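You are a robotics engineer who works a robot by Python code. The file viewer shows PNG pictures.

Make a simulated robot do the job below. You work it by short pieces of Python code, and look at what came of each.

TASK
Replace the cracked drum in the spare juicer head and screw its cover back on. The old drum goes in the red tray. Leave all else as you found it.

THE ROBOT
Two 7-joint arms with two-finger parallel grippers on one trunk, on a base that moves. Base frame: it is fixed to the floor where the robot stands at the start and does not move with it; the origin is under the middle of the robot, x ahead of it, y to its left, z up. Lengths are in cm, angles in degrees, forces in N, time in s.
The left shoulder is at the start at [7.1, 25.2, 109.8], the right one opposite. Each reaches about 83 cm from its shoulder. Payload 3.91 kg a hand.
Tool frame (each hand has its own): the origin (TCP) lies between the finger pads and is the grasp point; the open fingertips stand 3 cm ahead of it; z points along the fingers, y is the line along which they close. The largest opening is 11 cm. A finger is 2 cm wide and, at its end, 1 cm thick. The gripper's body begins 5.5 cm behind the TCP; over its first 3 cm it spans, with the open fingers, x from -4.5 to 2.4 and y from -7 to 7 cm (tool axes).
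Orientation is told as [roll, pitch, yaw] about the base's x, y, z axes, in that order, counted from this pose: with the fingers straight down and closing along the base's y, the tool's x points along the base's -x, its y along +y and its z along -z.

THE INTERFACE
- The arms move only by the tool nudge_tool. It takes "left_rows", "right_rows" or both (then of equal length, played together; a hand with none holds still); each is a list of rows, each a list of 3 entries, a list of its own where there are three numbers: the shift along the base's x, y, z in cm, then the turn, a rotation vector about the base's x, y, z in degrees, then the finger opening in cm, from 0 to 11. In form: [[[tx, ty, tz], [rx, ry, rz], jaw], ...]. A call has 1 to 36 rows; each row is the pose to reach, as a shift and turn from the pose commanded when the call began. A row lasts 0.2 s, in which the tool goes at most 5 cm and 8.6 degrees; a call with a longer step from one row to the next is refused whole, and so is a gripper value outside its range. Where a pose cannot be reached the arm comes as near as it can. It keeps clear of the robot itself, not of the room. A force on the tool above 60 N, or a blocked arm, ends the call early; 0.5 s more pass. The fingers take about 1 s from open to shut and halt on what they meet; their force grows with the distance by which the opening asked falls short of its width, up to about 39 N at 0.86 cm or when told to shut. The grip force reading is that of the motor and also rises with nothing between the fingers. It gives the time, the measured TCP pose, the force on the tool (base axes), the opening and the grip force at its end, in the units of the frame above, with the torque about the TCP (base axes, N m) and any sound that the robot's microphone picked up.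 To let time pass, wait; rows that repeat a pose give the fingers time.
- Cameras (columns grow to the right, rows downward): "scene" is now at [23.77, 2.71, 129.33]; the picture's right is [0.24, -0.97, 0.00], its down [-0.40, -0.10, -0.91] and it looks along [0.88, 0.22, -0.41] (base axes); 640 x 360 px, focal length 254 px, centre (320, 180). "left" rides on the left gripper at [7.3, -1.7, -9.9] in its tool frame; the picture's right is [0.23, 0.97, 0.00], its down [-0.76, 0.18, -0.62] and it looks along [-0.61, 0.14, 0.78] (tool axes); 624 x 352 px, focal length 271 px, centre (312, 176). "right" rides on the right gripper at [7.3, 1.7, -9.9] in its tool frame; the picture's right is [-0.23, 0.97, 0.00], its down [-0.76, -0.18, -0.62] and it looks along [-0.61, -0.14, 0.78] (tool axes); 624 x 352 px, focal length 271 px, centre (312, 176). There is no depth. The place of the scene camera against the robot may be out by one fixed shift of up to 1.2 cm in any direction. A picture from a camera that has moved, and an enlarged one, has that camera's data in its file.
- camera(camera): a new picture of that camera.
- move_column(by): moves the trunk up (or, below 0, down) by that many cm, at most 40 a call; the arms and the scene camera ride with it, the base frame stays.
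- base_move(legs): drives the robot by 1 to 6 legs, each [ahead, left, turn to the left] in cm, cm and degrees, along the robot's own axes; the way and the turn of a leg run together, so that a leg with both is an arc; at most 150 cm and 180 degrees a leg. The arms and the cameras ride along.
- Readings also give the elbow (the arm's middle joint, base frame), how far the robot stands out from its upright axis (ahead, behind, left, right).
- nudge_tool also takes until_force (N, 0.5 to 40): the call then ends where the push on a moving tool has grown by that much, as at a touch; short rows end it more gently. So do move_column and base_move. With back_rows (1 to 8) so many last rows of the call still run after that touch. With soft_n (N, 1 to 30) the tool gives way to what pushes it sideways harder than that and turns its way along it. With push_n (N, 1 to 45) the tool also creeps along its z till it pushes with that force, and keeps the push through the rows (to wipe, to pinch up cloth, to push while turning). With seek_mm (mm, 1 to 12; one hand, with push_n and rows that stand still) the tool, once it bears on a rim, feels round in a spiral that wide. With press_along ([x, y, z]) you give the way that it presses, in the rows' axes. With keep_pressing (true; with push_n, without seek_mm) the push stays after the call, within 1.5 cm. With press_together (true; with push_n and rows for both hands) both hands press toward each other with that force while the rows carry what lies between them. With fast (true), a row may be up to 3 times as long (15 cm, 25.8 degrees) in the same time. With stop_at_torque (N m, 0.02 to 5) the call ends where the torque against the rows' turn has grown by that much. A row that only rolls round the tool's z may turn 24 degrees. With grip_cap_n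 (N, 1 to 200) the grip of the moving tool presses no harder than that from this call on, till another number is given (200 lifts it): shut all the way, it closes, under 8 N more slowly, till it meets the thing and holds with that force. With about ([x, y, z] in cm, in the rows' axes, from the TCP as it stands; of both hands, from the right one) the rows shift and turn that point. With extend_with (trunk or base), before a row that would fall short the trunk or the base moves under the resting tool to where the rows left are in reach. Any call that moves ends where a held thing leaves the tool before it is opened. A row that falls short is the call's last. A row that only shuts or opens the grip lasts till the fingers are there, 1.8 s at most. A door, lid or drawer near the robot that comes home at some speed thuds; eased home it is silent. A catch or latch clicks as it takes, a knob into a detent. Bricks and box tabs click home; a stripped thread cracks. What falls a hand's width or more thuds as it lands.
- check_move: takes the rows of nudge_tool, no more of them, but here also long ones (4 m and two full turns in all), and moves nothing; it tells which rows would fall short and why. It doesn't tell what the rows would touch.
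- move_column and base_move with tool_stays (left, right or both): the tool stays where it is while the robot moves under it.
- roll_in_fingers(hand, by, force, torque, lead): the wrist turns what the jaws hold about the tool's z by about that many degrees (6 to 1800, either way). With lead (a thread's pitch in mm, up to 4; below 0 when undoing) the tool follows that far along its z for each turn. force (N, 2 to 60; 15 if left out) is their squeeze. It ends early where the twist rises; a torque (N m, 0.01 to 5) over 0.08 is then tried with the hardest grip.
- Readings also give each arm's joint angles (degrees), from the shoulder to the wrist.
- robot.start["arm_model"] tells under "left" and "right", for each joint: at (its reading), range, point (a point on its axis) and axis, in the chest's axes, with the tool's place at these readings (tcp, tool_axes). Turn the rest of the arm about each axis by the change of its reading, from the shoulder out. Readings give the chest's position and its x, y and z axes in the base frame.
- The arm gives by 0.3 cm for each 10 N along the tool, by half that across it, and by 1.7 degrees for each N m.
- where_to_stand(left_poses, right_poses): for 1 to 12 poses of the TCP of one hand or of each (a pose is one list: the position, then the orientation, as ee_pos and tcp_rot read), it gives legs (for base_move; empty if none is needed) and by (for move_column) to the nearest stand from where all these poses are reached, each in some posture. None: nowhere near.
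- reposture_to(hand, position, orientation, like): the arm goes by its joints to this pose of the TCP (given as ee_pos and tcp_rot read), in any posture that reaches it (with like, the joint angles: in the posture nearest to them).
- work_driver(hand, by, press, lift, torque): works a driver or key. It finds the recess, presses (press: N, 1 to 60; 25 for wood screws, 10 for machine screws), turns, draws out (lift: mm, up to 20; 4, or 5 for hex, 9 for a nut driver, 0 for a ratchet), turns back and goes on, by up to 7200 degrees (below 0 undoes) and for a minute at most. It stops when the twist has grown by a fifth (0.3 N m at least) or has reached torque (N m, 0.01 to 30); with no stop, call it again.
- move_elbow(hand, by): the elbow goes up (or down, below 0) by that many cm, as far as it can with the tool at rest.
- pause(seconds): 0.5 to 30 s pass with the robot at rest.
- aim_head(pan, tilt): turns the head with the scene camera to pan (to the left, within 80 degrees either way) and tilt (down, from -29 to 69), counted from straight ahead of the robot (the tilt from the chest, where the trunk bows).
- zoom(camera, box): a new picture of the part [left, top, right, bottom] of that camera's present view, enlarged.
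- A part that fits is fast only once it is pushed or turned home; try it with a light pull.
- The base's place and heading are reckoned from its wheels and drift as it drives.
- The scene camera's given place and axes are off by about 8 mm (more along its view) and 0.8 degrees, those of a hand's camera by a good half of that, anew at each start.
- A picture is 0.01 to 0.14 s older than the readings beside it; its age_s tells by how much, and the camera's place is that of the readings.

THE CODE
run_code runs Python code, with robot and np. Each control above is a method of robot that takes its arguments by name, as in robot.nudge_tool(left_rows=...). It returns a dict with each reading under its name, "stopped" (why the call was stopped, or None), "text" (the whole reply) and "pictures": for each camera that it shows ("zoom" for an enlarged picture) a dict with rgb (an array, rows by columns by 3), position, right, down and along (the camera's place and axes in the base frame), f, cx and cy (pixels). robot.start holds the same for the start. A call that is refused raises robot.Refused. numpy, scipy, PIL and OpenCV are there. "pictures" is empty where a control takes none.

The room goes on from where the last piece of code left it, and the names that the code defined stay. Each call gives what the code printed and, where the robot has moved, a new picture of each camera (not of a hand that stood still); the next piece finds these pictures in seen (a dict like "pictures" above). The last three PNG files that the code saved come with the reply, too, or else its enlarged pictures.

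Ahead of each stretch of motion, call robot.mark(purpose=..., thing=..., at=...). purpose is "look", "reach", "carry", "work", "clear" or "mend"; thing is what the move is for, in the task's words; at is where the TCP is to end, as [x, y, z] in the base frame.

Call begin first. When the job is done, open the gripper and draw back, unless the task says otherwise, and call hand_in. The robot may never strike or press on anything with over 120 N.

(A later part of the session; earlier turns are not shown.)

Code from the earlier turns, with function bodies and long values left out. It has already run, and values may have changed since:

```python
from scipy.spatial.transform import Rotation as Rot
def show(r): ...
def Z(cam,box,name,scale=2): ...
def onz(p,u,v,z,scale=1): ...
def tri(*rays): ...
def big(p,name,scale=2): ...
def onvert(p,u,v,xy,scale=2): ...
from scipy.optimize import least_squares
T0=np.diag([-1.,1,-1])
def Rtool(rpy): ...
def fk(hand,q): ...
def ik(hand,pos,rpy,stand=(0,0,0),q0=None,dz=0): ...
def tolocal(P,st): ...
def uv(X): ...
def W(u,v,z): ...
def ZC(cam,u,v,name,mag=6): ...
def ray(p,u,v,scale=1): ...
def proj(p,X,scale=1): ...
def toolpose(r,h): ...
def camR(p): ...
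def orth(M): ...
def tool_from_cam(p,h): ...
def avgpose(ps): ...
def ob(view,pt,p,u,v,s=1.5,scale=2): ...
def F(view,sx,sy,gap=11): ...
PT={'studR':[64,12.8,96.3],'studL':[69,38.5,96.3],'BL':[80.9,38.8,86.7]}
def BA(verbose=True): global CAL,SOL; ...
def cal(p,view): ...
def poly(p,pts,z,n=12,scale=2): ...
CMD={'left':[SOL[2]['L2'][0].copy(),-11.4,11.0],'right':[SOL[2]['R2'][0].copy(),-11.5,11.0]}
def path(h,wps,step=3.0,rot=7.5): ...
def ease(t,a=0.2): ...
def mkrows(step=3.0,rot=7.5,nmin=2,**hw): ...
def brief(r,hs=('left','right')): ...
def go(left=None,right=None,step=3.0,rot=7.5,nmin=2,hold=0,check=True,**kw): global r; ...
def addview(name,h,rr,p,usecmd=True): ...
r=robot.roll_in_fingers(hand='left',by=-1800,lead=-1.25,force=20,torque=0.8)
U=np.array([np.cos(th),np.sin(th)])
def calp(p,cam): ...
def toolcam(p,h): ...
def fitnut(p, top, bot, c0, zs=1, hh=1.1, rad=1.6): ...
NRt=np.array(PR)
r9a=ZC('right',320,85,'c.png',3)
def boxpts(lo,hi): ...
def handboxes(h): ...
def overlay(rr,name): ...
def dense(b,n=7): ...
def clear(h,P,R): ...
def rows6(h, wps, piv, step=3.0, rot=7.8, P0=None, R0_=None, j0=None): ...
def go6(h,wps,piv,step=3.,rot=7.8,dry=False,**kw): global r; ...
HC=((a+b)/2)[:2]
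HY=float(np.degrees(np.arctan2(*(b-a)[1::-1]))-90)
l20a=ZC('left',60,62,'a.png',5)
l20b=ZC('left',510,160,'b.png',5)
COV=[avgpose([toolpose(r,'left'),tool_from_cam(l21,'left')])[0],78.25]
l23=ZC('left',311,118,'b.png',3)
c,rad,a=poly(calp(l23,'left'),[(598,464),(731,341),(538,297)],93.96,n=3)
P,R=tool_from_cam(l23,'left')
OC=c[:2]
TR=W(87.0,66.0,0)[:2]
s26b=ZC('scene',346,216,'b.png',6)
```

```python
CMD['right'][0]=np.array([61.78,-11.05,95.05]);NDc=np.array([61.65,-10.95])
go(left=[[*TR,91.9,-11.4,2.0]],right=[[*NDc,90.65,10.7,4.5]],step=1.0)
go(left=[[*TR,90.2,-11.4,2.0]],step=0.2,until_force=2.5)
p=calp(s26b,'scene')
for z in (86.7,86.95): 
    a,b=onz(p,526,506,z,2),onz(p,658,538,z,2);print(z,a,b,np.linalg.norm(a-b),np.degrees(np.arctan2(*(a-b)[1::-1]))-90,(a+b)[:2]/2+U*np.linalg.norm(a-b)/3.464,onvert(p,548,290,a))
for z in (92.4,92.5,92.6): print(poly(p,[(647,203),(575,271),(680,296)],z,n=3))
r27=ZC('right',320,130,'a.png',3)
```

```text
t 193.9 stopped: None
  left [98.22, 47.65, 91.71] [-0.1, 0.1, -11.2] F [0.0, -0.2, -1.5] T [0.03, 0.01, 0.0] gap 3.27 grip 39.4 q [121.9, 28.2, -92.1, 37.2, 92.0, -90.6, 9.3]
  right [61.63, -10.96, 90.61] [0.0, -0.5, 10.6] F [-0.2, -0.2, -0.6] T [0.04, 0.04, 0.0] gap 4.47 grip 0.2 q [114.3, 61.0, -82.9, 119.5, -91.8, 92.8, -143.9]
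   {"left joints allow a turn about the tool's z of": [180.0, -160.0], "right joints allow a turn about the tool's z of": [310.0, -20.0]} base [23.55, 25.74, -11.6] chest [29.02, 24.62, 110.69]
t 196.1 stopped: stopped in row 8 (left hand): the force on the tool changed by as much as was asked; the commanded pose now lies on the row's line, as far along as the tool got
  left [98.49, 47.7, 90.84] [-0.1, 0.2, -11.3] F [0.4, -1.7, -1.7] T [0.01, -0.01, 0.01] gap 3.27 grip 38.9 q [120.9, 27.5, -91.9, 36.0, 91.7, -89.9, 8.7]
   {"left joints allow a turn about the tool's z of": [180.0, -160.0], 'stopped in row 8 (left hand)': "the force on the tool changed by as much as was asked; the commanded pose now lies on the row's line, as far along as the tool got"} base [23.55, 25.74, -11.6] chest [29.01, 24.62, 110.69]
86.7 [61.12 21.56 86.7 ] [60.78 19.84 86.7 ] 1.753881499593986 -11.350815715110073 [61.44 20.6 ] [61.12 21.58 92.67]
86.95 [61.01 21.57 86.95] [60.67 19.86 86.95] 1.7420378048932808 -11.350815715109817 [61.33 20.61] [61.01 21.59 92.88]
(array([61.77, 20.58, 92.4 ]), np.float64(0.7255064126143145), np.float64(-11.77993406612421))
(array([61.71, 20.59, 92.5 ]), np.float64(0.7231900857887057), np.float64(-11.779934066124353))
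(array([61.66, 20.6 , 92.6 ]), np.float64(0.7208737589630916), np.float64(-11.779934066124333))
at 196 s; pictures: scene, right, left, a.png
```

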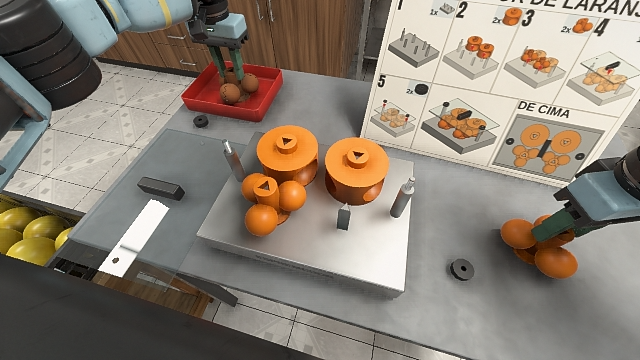

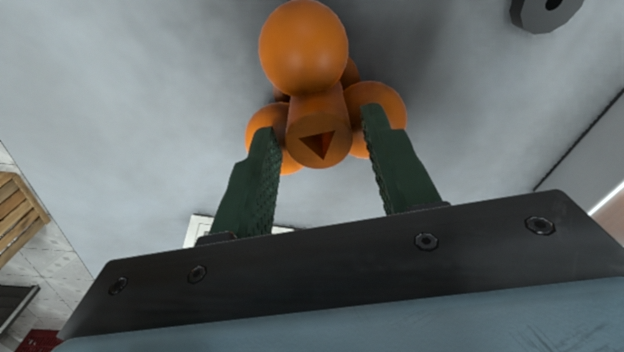

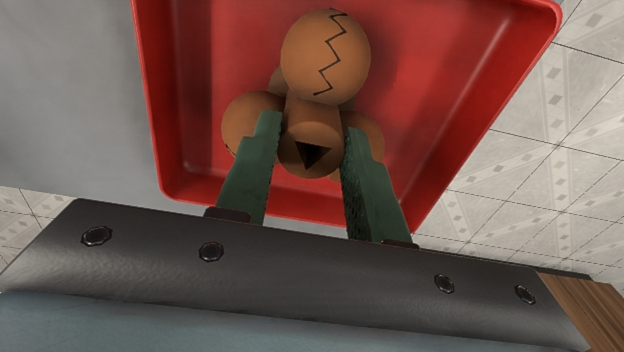

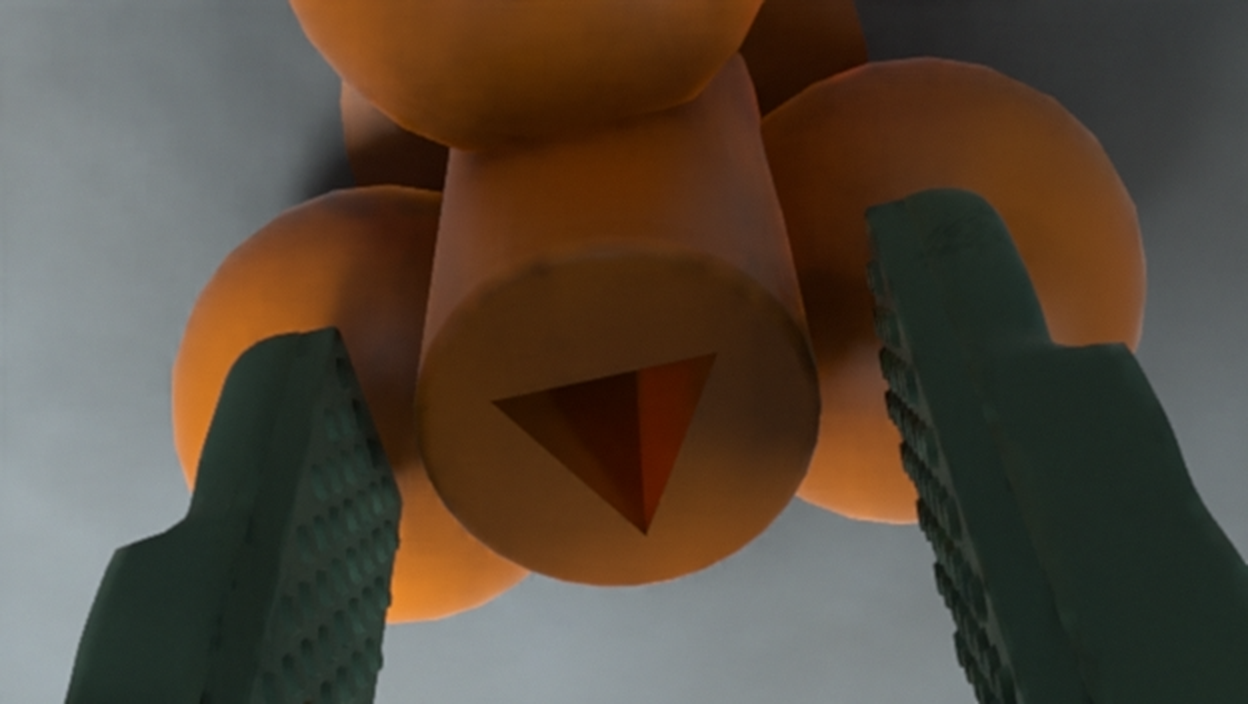

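```python
SH=np.array([61.33,20.61])
cl_=CMD['left'][0].copy()
robot.mark(purpose='reach',thing='new drum',at=[*map(float,NDc),90.65])
go(left=[[*cl_,CMD['left'][1],4.8]],right=[[*NDc,90.65,10.7,2.0]],nmin=1,hold=1)
r28=ZC('right',320,130,'a.png',3);rr28=r
if r['right_grasp_force']>30 and r['right_finger_gap']>3:
    robot.mark(purpose='carry',thing='new drum',at=[*map(float,SH),95.5])
    go(left=[[*cl_[:2],95,-11.3,4.8],[*W(80,66.2,97),5,4.8],[*W(62,66.7,95),65,4.5],[*COV[0][:2],90.5,78.25,4.5]],
       right=[[*NDc,95,10.7,2],[*W(61.5,6,103.5),6,2],[*W(58.5,19,107),-4,2],[*W(56.2,31.3,106.3),-11,2],[*SH,103.2,-11.3,2]],step=2.6,rot=7)
    r29=ZC('right',320,130,'b.png',3);s29=ZC('scene',346,190,'c.png',3);R29=robot.camera(camera='right')['pictures']['right']
```

```text
t 196.8 stopped: None
  left [98.49, 47.7, 90.86] [-0.1, 0.2, -11.3] F [-0.5, -0.5, 0.1] T [-0.01, -0.03, 0.0] gap 4.8 grip 0.1 q [120.9, 27.5, -91.8, 35.9, 91.7, -89.9, 8.7]
  right [61.62, -10.95, 90.61] [0.1, -0.5, 10.6] F [-0.1, 0.1, -0.2] T [-0.02, -0.03, 0.0] gap 3.29 grip 39.1 q [114.3, 61.0, -82.9, 119.5, -91.8, 92.8, -143.9]
   {'left_mean force': [0.4, 0.02, -0.38], 'right_mean force': [0.07, 0.07, 0.08], "left joints allow a turn about the tool's z of": [180.0, -160.0], "right joints allow a turn about the tool's z of": [310.0, -20.0]} base [23.55, 25.74, -11.6] chest [28.99, 24.76, 110.61]
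t 201.5 stopped: None
  left [68.24, 54.18, 90.53] [0.0, 0.1, 78.2] F [-0.8, 0.2, 0.0] T [0.02, 0.0, 0.02] gap 4.49 grip 0.0 q [121.7, 81.4, -92.1, 129.3, 89.9, -89.4, 137.7]
  right [61.46, 20.65, 103.12] [0.0, -0.5, -11.3] F [0.4, 0.4, -1.2] T [0.0, -0.01, 0.02] gap 3.29 grip 38.6 q [137.0, 10.2, -84.9, 106.1, -72.1, 93.1, -83.2]
   {"left joints allow a turn about the tool's z of": [310.0, -30.0], "right joints allow a turn about the tool's z of": [240.0, -90.0]} base [23.55, 25.74, -11.6] chest [29.0, 24.77, 110.65]
at 201 s; pictures: scene, right, left, a.png, b.png, c.png
```

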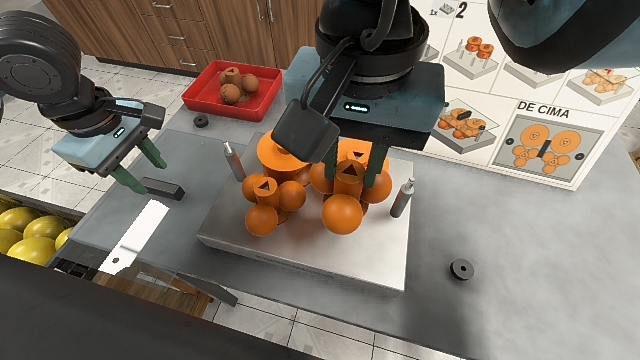

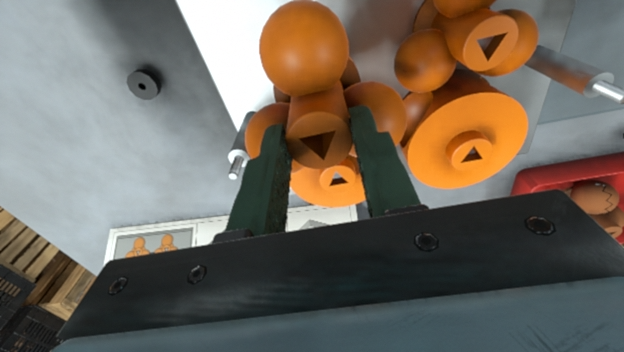

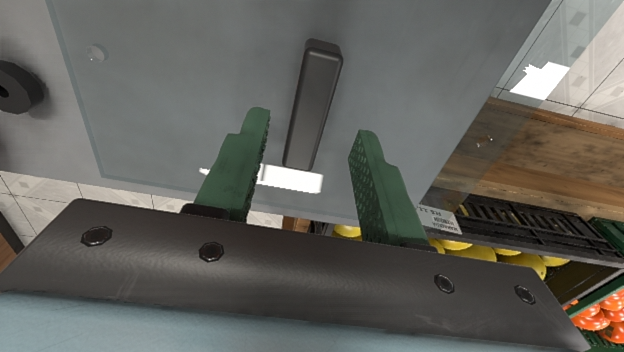

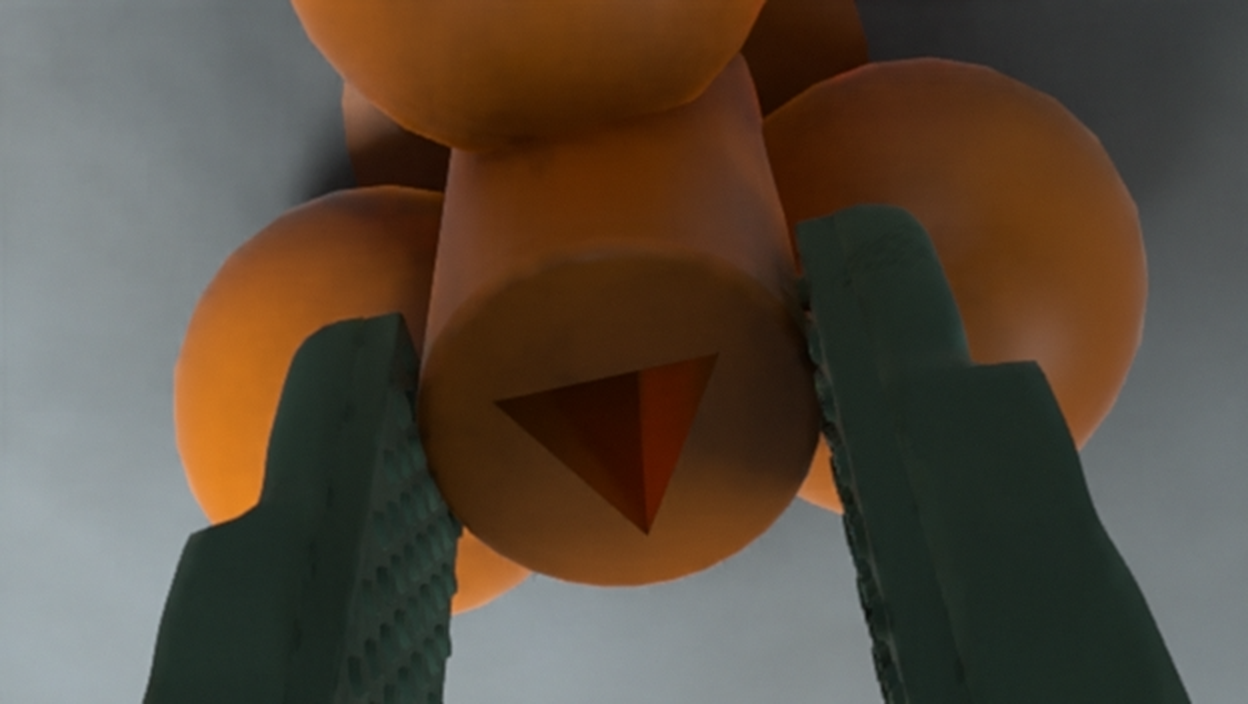

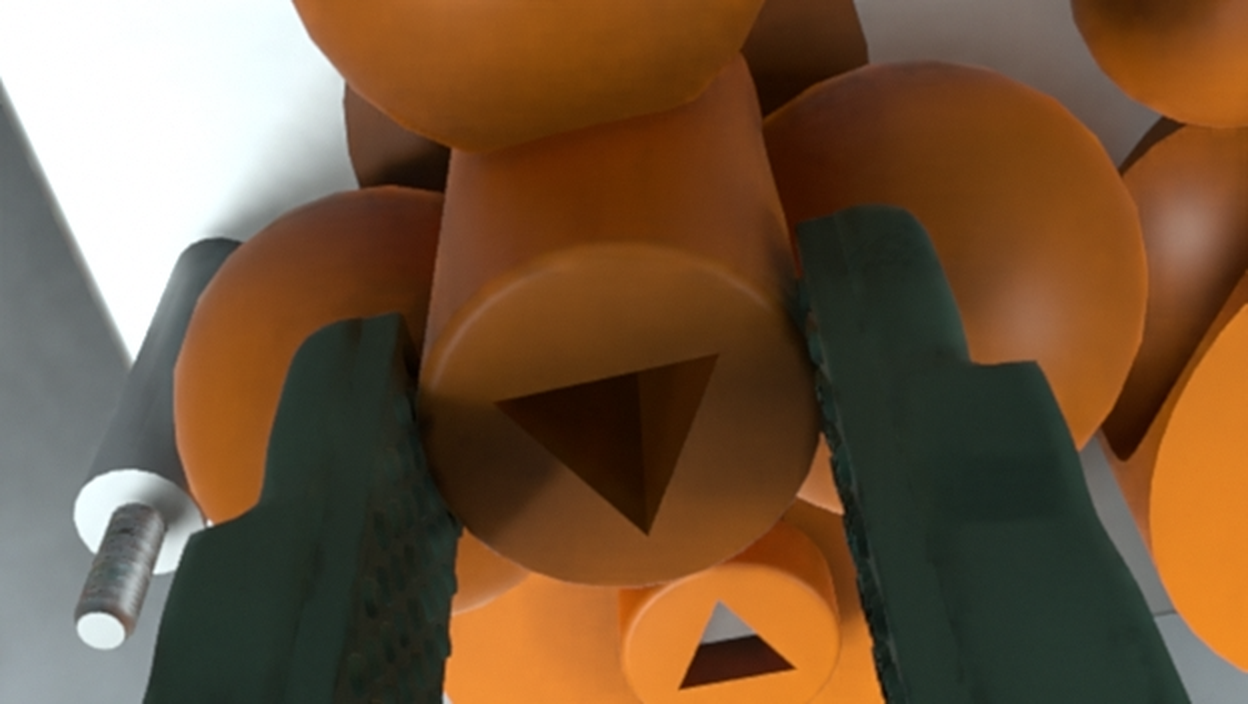

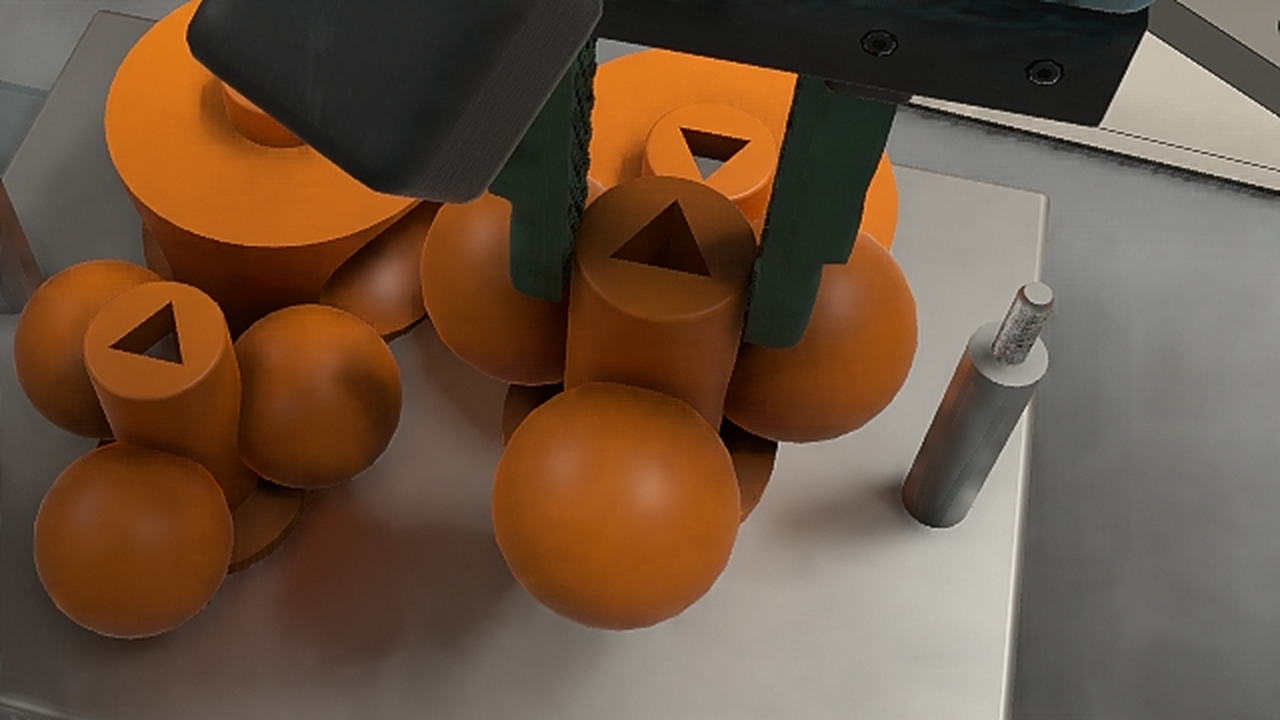

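```python
r29b=ZC('right',500,100,'b.png',2.5)
```

```text
at 201 s; pictures: b.png
```

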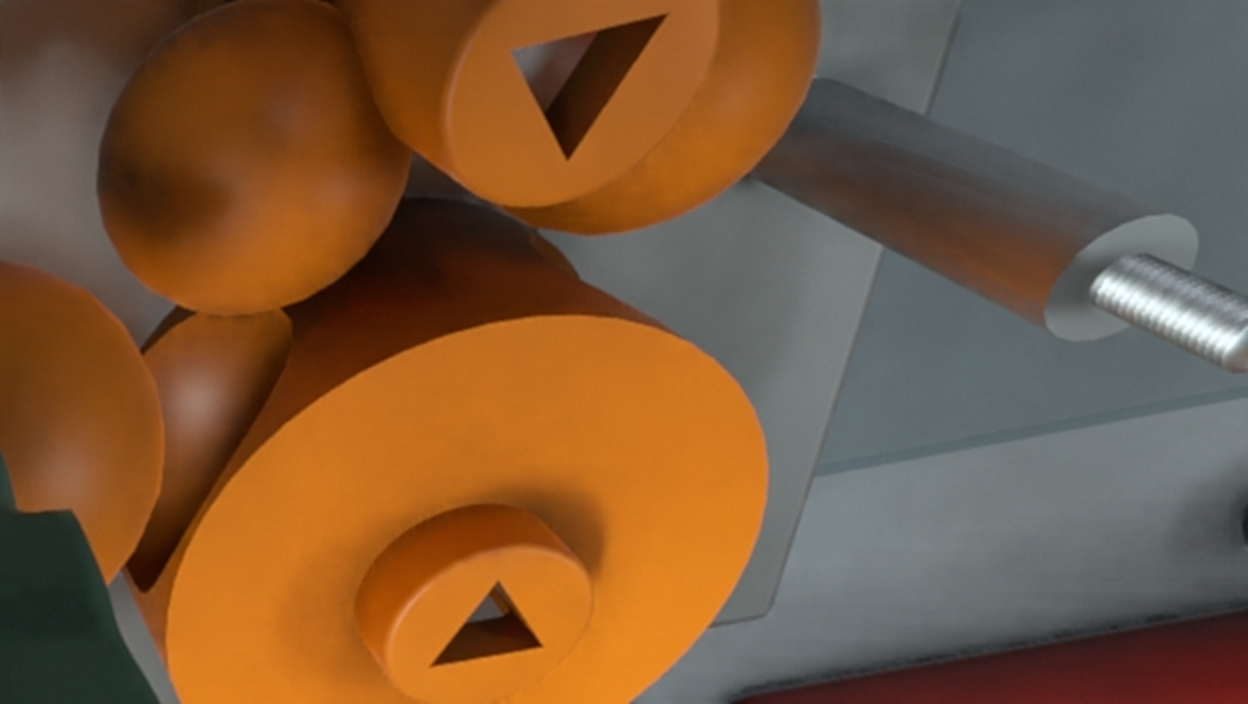

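```python
def pnp(h,obs,P0,R0_,sp=0.15,sr=0.15):
    def un(x): return P0+x[:3],Rot.from_rotvec(x[3:],degrees=True).as_matrix()@R0_
    def f(x):
        P,R=un(x);return np.r_[np.ravel([(proj(toolcam(p,h),R.T@(X-P),2)-uv_)/2.0 for p,X,uv_ in obs]),x[:3]/sp,x[3:]/sr]
    s=least_squares(f,np.zeros(6));P,R=un(s.x);print('pnp',P,Rot.from_matrix(R@T0).as_euler('xyz',degrees=True),'d',s.x,'rms',np.sqrt(np.mean(s.fun[:-6]**2)).round(2));return P,R
obs=[(r29,PT['studR'],(101,630.5)),(r29,PT['fr0'],(720,600)),(r29,PT['fr1'],(797,668)),(r29,PT['fr2'],(677,690)),
 (r29b,PT['ld0'],(567,162)),(r29b,PT['ld1'],(669,13)),(r29b,PT['ld2'],(511,51)),(r29b,PT['fl0'],(498,580)),(r29b,PT['fl1'],(544,647)),(r29b,PT['fl2'],(429,667))]
P,R=pnp('right',obs,*avgpose([toolpose(r,'right'),tool_from_cam(r29,'right')]))
Pg,Rg=avgpose([toolpose(rr28,'right'),tool_from_cam(r28,'right')]);axd=Rg.T@[0,0,-1];print('axis in tool',axd)
tv=[(648,536),(720,352),(495,402)]
for z in (1.5,1.6,1.7):
    c,rad,a=poly(toolcam(r29,'right'),tv,z,n=3);print(c,rad,a,'top',P+R@c,'bottom',P+R@(c+7*axd))
for z in (101.5,101.6): print(poly(calp(s29,'scene'),[(678,199),(610,261),(712,277)],z,n=3))
print(onz(calp(s29,'scene'),1038,293,96.57,2),PT['studR'])
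```

```text
pnp [ 61.51  20.69 103.09] [ -0.15  -0.51 -11.24] d [-0.    0.01 -0.03 -0.05  0.01  0.06] rms 0.38
axis in tool [ 0.01 -0.    1.  ]
[0.21 0.03 1.5 ] 1.0683056174334864 59.75758831830109 top [ 61.32  20.76 101.59] bottom [61.32 20.74 94.59]
[0.15 0.02 1.6 ] 1.077694457207598 59.757588318301075 top [ 61.38  20.73 101.49] bottom [61.38 20.72 94.49]
[0.09 0.01 1.7 ] 1.087083296981709 59.757588318301096 top [ 61.44  20.71 101.39] bottom [61.44 20.69 94.39]
(array([ 61.35,  20.7 , 101.5 ]), np.float64(1.0899848763958337), np.float64(-9.596672063559557))
(array([ 61.27,  20.71, 101.6 ]), np.float64(1.0851017196338528), np.float64(-9.596672063559453))
[64.22 12.18 96.57] [64.22 12.19 96.57]
at 201 s; pictures: none, as the robot has not moved
```

```python
CMD['right'][0]=P.copy();t=P[:2]+[-0.05,-0.11];yw=CMD['right'][1]-0.5
robot.mark(purpose='carry',thing='new drum',at=[*map(float,t),95.55])
go(right=[[*t,102.4,yw,2],[*t,95.1,yw,2]],step=0.3,until_force=4)
r30=ZC('right',320,130,'b.png',3);s30=ZC('scene',346,210,'c.png',3)
```

```text
t 208.2 stopped: stopped in row 31 (right hand): the force on the tool changed by as much as was asked; the commanded pose now lies on the row's line, as far along as the tool got
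  right [61.42, 20.52, 95.64] [0.0, -0.5, -11.8] F [1.2, -0.1, -0.1] T [0.01, 0.02, 0.04] gap 3.29 grip 38.9 q [130.2, 10.5, -90.8, 110.1, -80.7, 87.7, -80.5]
   {"right joints allow a turn about the tool's z of": [270.0, -90.0], 'stopped in row 31 (right hand)': "the force on the tool changed by as much as was asked; the commanded pose now lies on the row's line, as far along as the tool got"} base [23.55, 25.74, -11.6] chest [28.98, 24.76, 110.65]
at 208 s; pictures: scene, right, b.png, c.png
```

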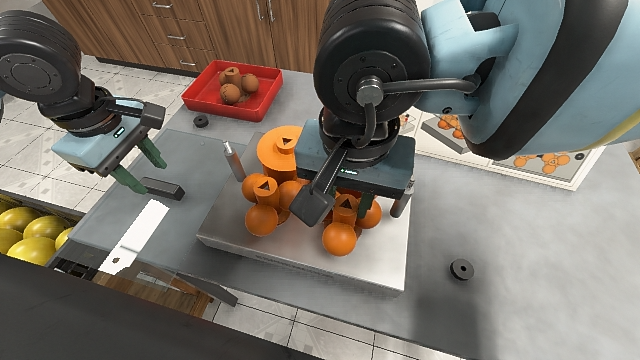

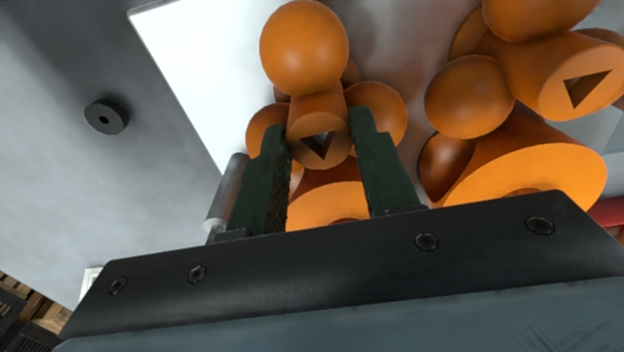

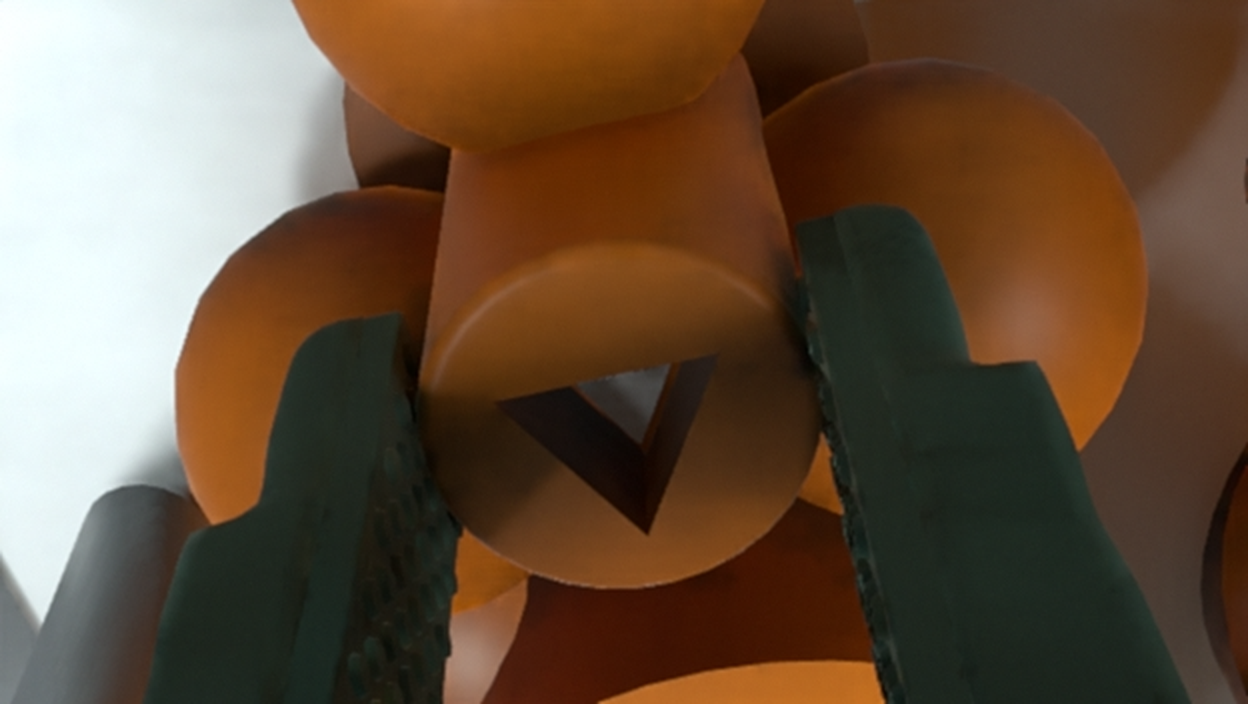

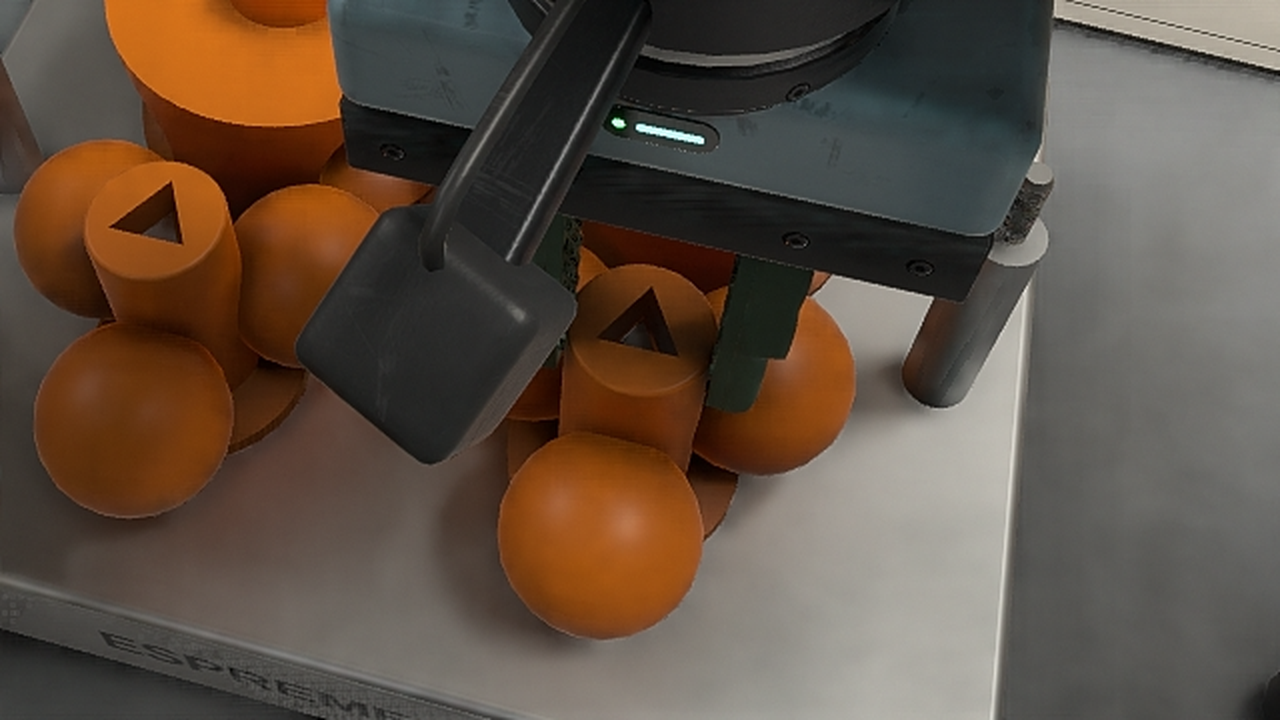

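```python
LEVEL={}
_mk=mkrows
def mkrows(step=3.0,rot=7.5,nmin=2,**hw):
    out=_mk(step,rot,nmin,**hw)
    for h in list(LEVEL):
        if h+'_rows' in out:
            v=LEVEL.pop(h);rows=out[h+'_rows']
            for i,w in enumerate(rows):
                w[1]=[float(x) for x in (Rot.from_rotvec(w[1],degrees=True)*Rot.from_rotvec(v*(i+1)/len(rows))).as_rotvec(degrees=True)]
    return out
def level(h): LEVEL[h]=np.cross(toolpose(r,h)[1][:,2],[0,0,-1])
l30=ZC('left',311,120,'a.png',2)
x=onz(calp(robot.camera(camera='scene')['pictures']['scene'],'scene'),463,268.5,83.7);print('nut R',x,NRt)
robot.mark(purpose='clear',thing='new drum',at=[*map(float,SH),101.5])
c=CMD['right'][0].copy();go(right=[[*c,CMD['right'][1],4.7]],nmin=1)
level('right')
robot.mark(purpose='reach',thing='cover',at=[*map(float,COV[0])])
CMD['left'][0]=(CMD['left'][0]+np.array(r['left_ee_pos'])+tool_from_cam(l30,'left')[0])/3;print(CMD['left'],tool_from_cam(l30,'left')[0])
go(right=[[*c[:2],100,-11.5,4.7],[*W(55.5,28,101.6),-7,4.7],[*W(55.5,17,100.5),5,5],[*NRt,95,10.8,5],[*NRt,88.5,10.8,5]],
   left=[[*COV[0][:2],85.83,78.25,3.6]],step=2.8)
l31=ZC('left',311,130,'a.png',2);r31=ZC('right',318,122,'b.png',3.6);s31=ZC('scene',315,190,'c.png',2.4)
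```

```text
nut R [56.87  1.75 83.7 ] [56.97  1.77]
t 208.8 stopped: None
  right [61.42, 20.52, 95.64] [0.1, -0.5, -11.8] F [-0.5, -0.1, 0.1] T [0.01, -0.01, -0.03] gap 4.69 grip 0.1 q [130.2, 10.5, -90.8, 110.1, -80.7, 87.7, -80.5]
   {'left_mean force': [-0.33, -0.23, 0.56], 'right_mean force': [0.05, 0.19, 0.1], "right joints allow a turn about the tool's z of": [270.0, -90.0]} base [23.55, 25.74, -11.6] chest [28.99, 24.77, 110.65]
[array([68.3 , 54.26, 90.47]), 78.25, 4.5] [68.22 54.24 90.35]
t 212.3 stopped: None
  left [68.53, 54.22, 85.86] [0.1, 0.1, 78.2] F [0.0, 0.7, 0.3] T [-0.02, 0.04, -0.01] gap 3.59 grip 0.0 q [116.0, 80.6, -95.0, 128.1, 84.0, -83.3, 137.7]
  right [56.78, 1.85, 88.54] [-0.1, -0.2, 10.7] F [-0.3, 0.0, -0.2] T [0.0, 0.0, -0.02] gap 5.0 grip 0.1 q [118.2, 46.6, -92.4, 132.6, -93.6, 88.1, -116.2]
   {"left joints allow a turn about the tool's z of": [310.0, -30.0], "right joints allow a turn about the tool's z of": [290.0, -50.0]} base [23.55, 25.74, -11.6] chest [28.98, 24.77, 110.66]
at 212 s; pictures: scene, right, left, a.png, b.png, c.png
```

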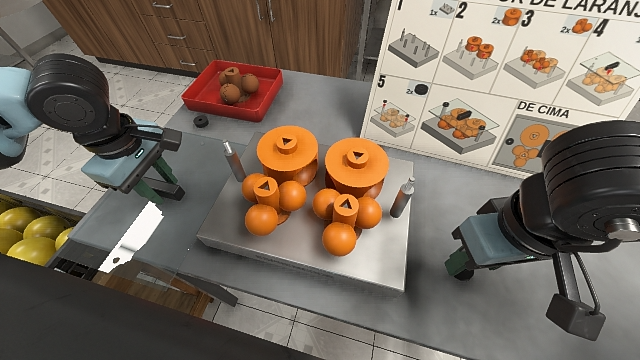

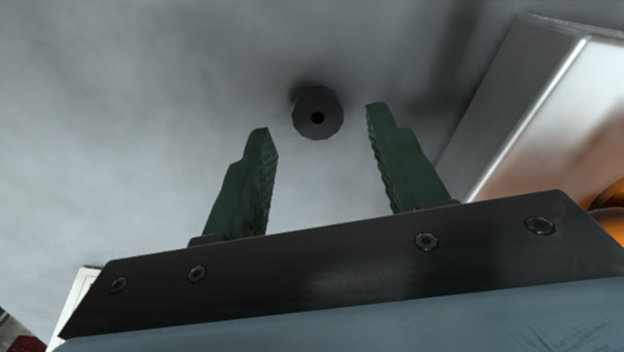

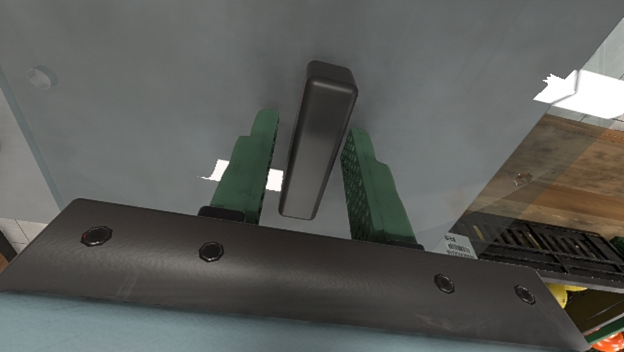

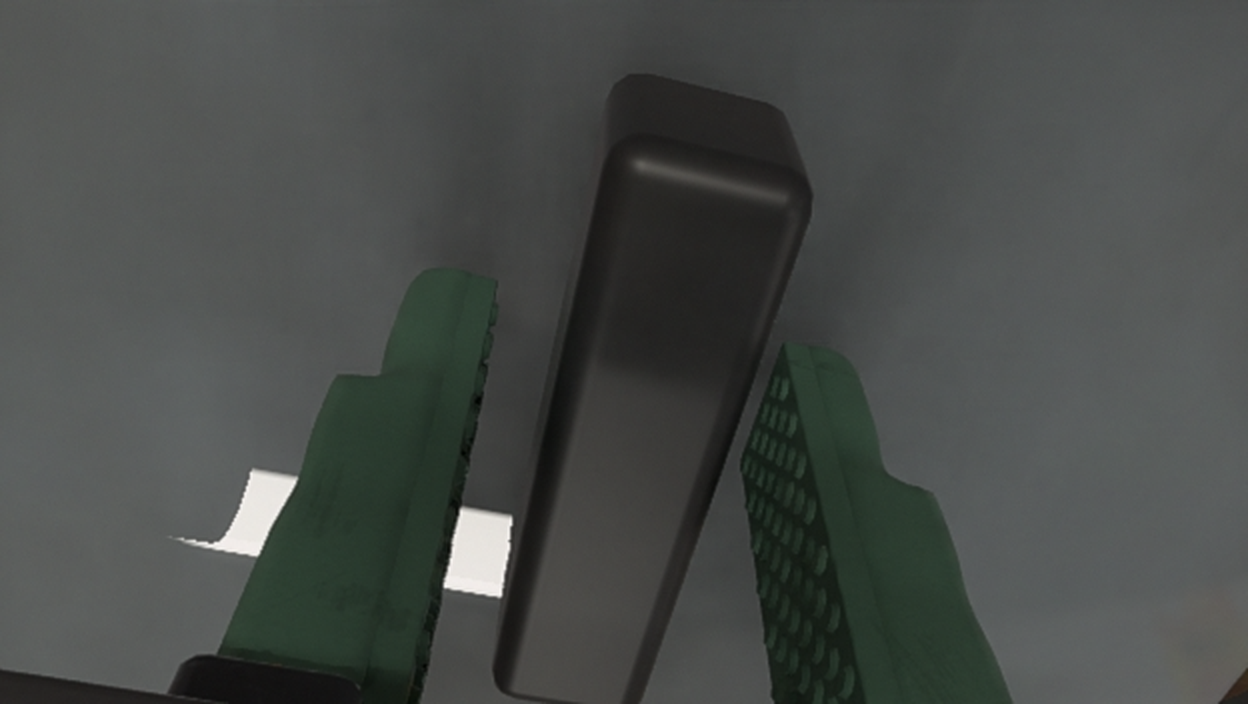

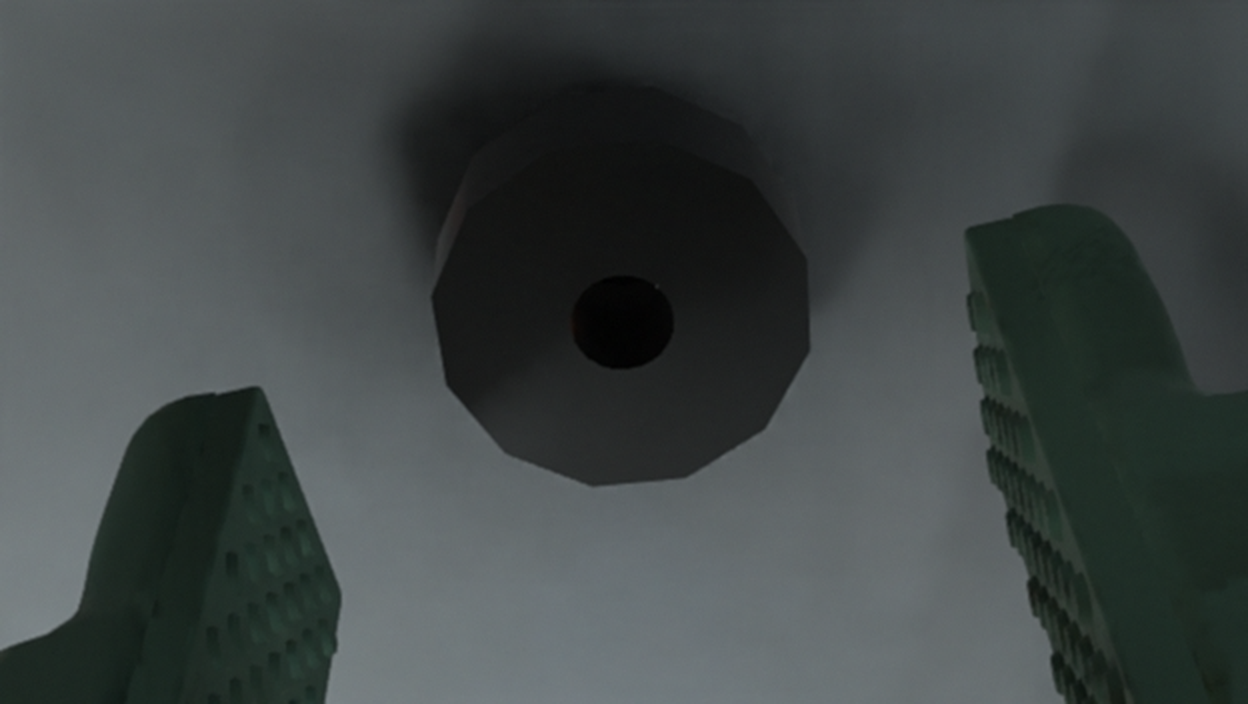

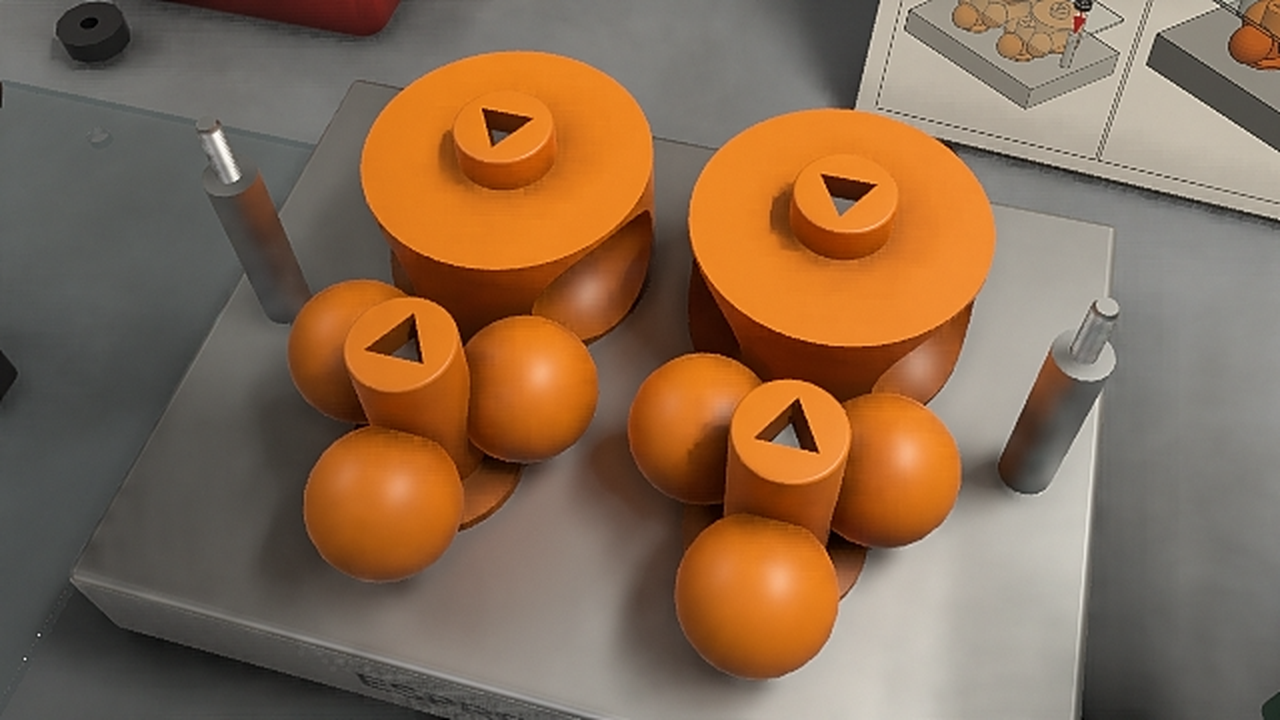

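```python
c=CMD['left'][0].copy();go(left=[[*c,78.25,0.9]],nmin=1,hold=1)
robot.mark(purpose='carry',thing='cover',at=[*map(float,HC),98.05])
if r['left_grasp_force']>30 and r['left_finger_gap']>1.9:
    go(left=[[*c[:2],87.5,78.25,0.9],[*c[:2],93,78.25,0.9],[*W(56.4,66.3,101.5),HY+88,0.9],[*W(58,55,104),HY+55,0.9],[*W(60.4,39.5,103.2),HY+5,0.9],[*HC,101.3,HY,0.9]],step=2.8,rot=7)
    l32a=ZC('left',60,62,'a.png',5);l32b=ZC('left',510,160,'b.png',5);l32=ZC('left',311,130,'c.png',2)
```

```text
t 213.0 stopped: None
  left [68.52, 54.22, 85.86] [0.1, 0.0, 78.2] F [-1.4, -0.1, 0.0] T [0.04, 0.0, 0.02] gap 2.13 grip 39.9 q [116.0, 80.6, -95.0, 128.1, 84.0, -83.3, 137.7]
   {'left_mean force': [-0.19, -0.11, -0.3], 'right_mean force': [0.3, 0.27, -0.01], "left joints allow a turn about the tool's z of": [310.0, -30.0]} base [23.55, 25.74, -11.6] chest [28.98, 24.77, 110.66]
t 218.5 stopped: None
  left [66.8, 25.32, 101.16] [-0.2, 0.3, -11.4] F [-0.1, 0.6, -4.5] T [-0.03, 0.04, 0.0] gap 2.13 grip 39.3 q [128.4, 28.0, -80.4, 112.6, 102.5, -99.4, 86.4]
   {"left joints allow a turn about the tool's z of": [260.0, -90.0]} base [23.55, 25.74, -11.6] chest [29.01, 24.77, 110.66]
at 218 s; pictures: scene, left, a.png, b.png, c.png
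```

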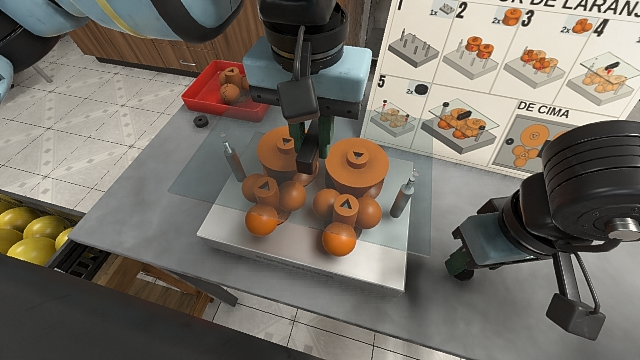

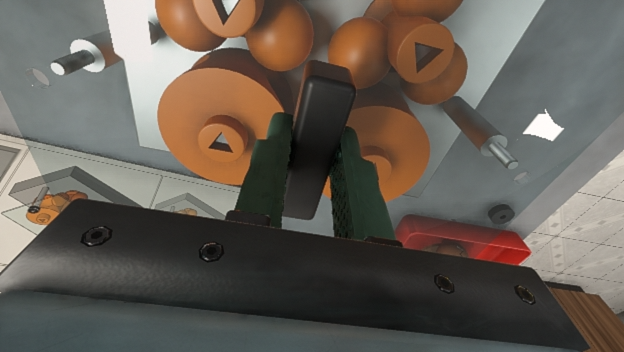

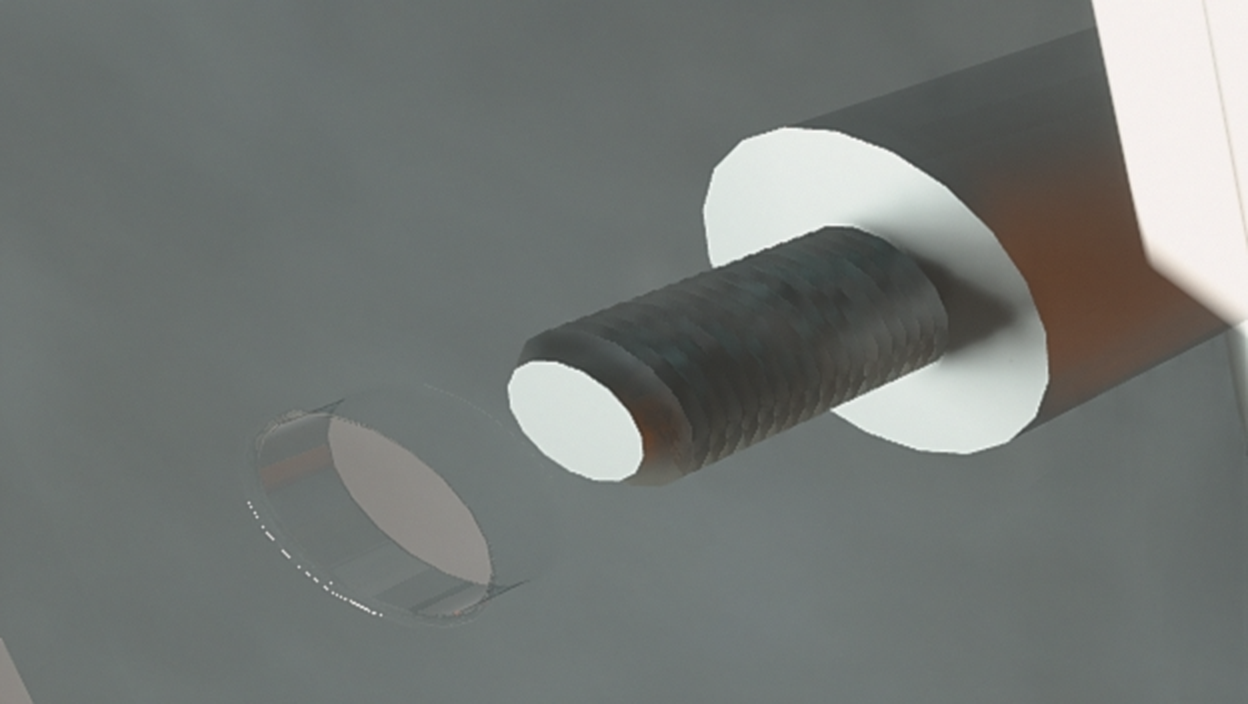

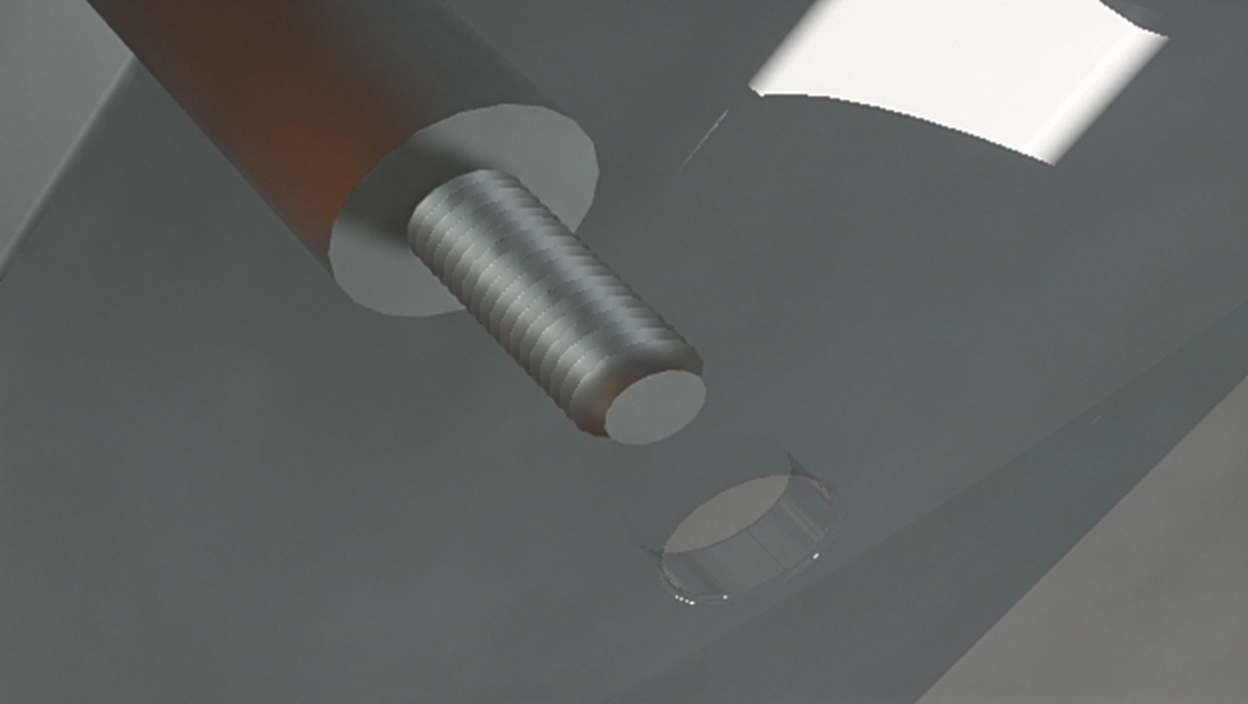

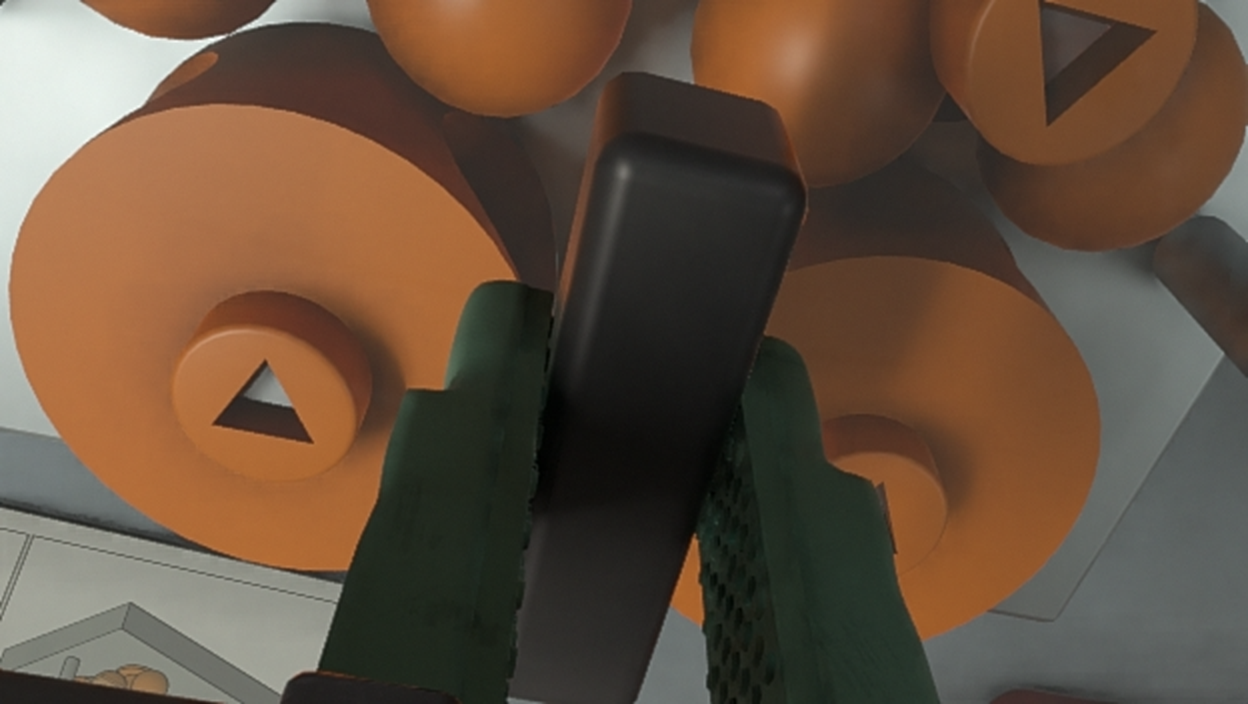

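```python
def pair(pa_,ua,pb_,ub):
    a_,b_=calp(pa_,'left'),calp(pb_,'left')
    s=least_squares(lambda z:[np.linalg.norm(onz(a_,*ua,z[0],2)-onz(b_,*ub,z[0],2))-27.0],[97.]);z=s.x[0]
    A,B=onz(a_,*ua,z,2),onz(b_,*ub,z,2);return np.r_[(A+B)/2,np.degrees(np.arctan2(*(B-A)[1::-1]))-90]
s0=pair(l20a,(563,423),l20b,(670,406));h0=pair(l20a,(402,490.5),l20b,(748,504.5))
s1=pair(l32a,(575,420),l32b,(655,406));h1=pair(l32a,(411,500),l32b,(727,513))
print(s0,h0-s0,s1,h1-s1)
d=s1-h1
if np.abs(d[:2]).max()<0.3:
    t=HC+d[:2];yw=HY+d[3]
    go(left=[[*t,100.7,yw,0.9],[*t,97.5,yw,0.9]],step=0.25,until_force=6)
    l33a=ZC('left',55,75,'a.png',4);l33b=ZC('left',505,175,'b.png',4)
```

```text
[ 66.84  25.39  96.74 -11.41] [ 0.03 -0.07  0.98 -0.05] [ 66.92  25.33  96.64 -11.45] [ 0.09 -0.09  1.02 -0.04]
t 222.4 stopped: stopped in row 17 (left hand): the force on the tool changed by as much as was asked; the commanded pose now lies on the row's line, as far along as the tool got
  left [66.69, 25.38, 98.07] [0.1, 0.3, -11.4] F [-1.0, 0.0, -1.7] T [0.06, -0.05, 0.0] gap 2.13 grip 39.4 q [125.2, 28.4, -82.4, 114.4, 98.6, -97.3, 87.0]
   {"left joints allow a turn about the tool's z of": [260.0, -100.0], 'stopped in row 17 (left hand)': "the force on the tool changed by as much as was asked; the commanded pose now lies on the row's line, as far along as the tool got"} base [23.55, 25.74, -11.6] chest [28.99, 24.77, 110.66]
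at 222 s; pictures: scene, left, a.png, b.png
```

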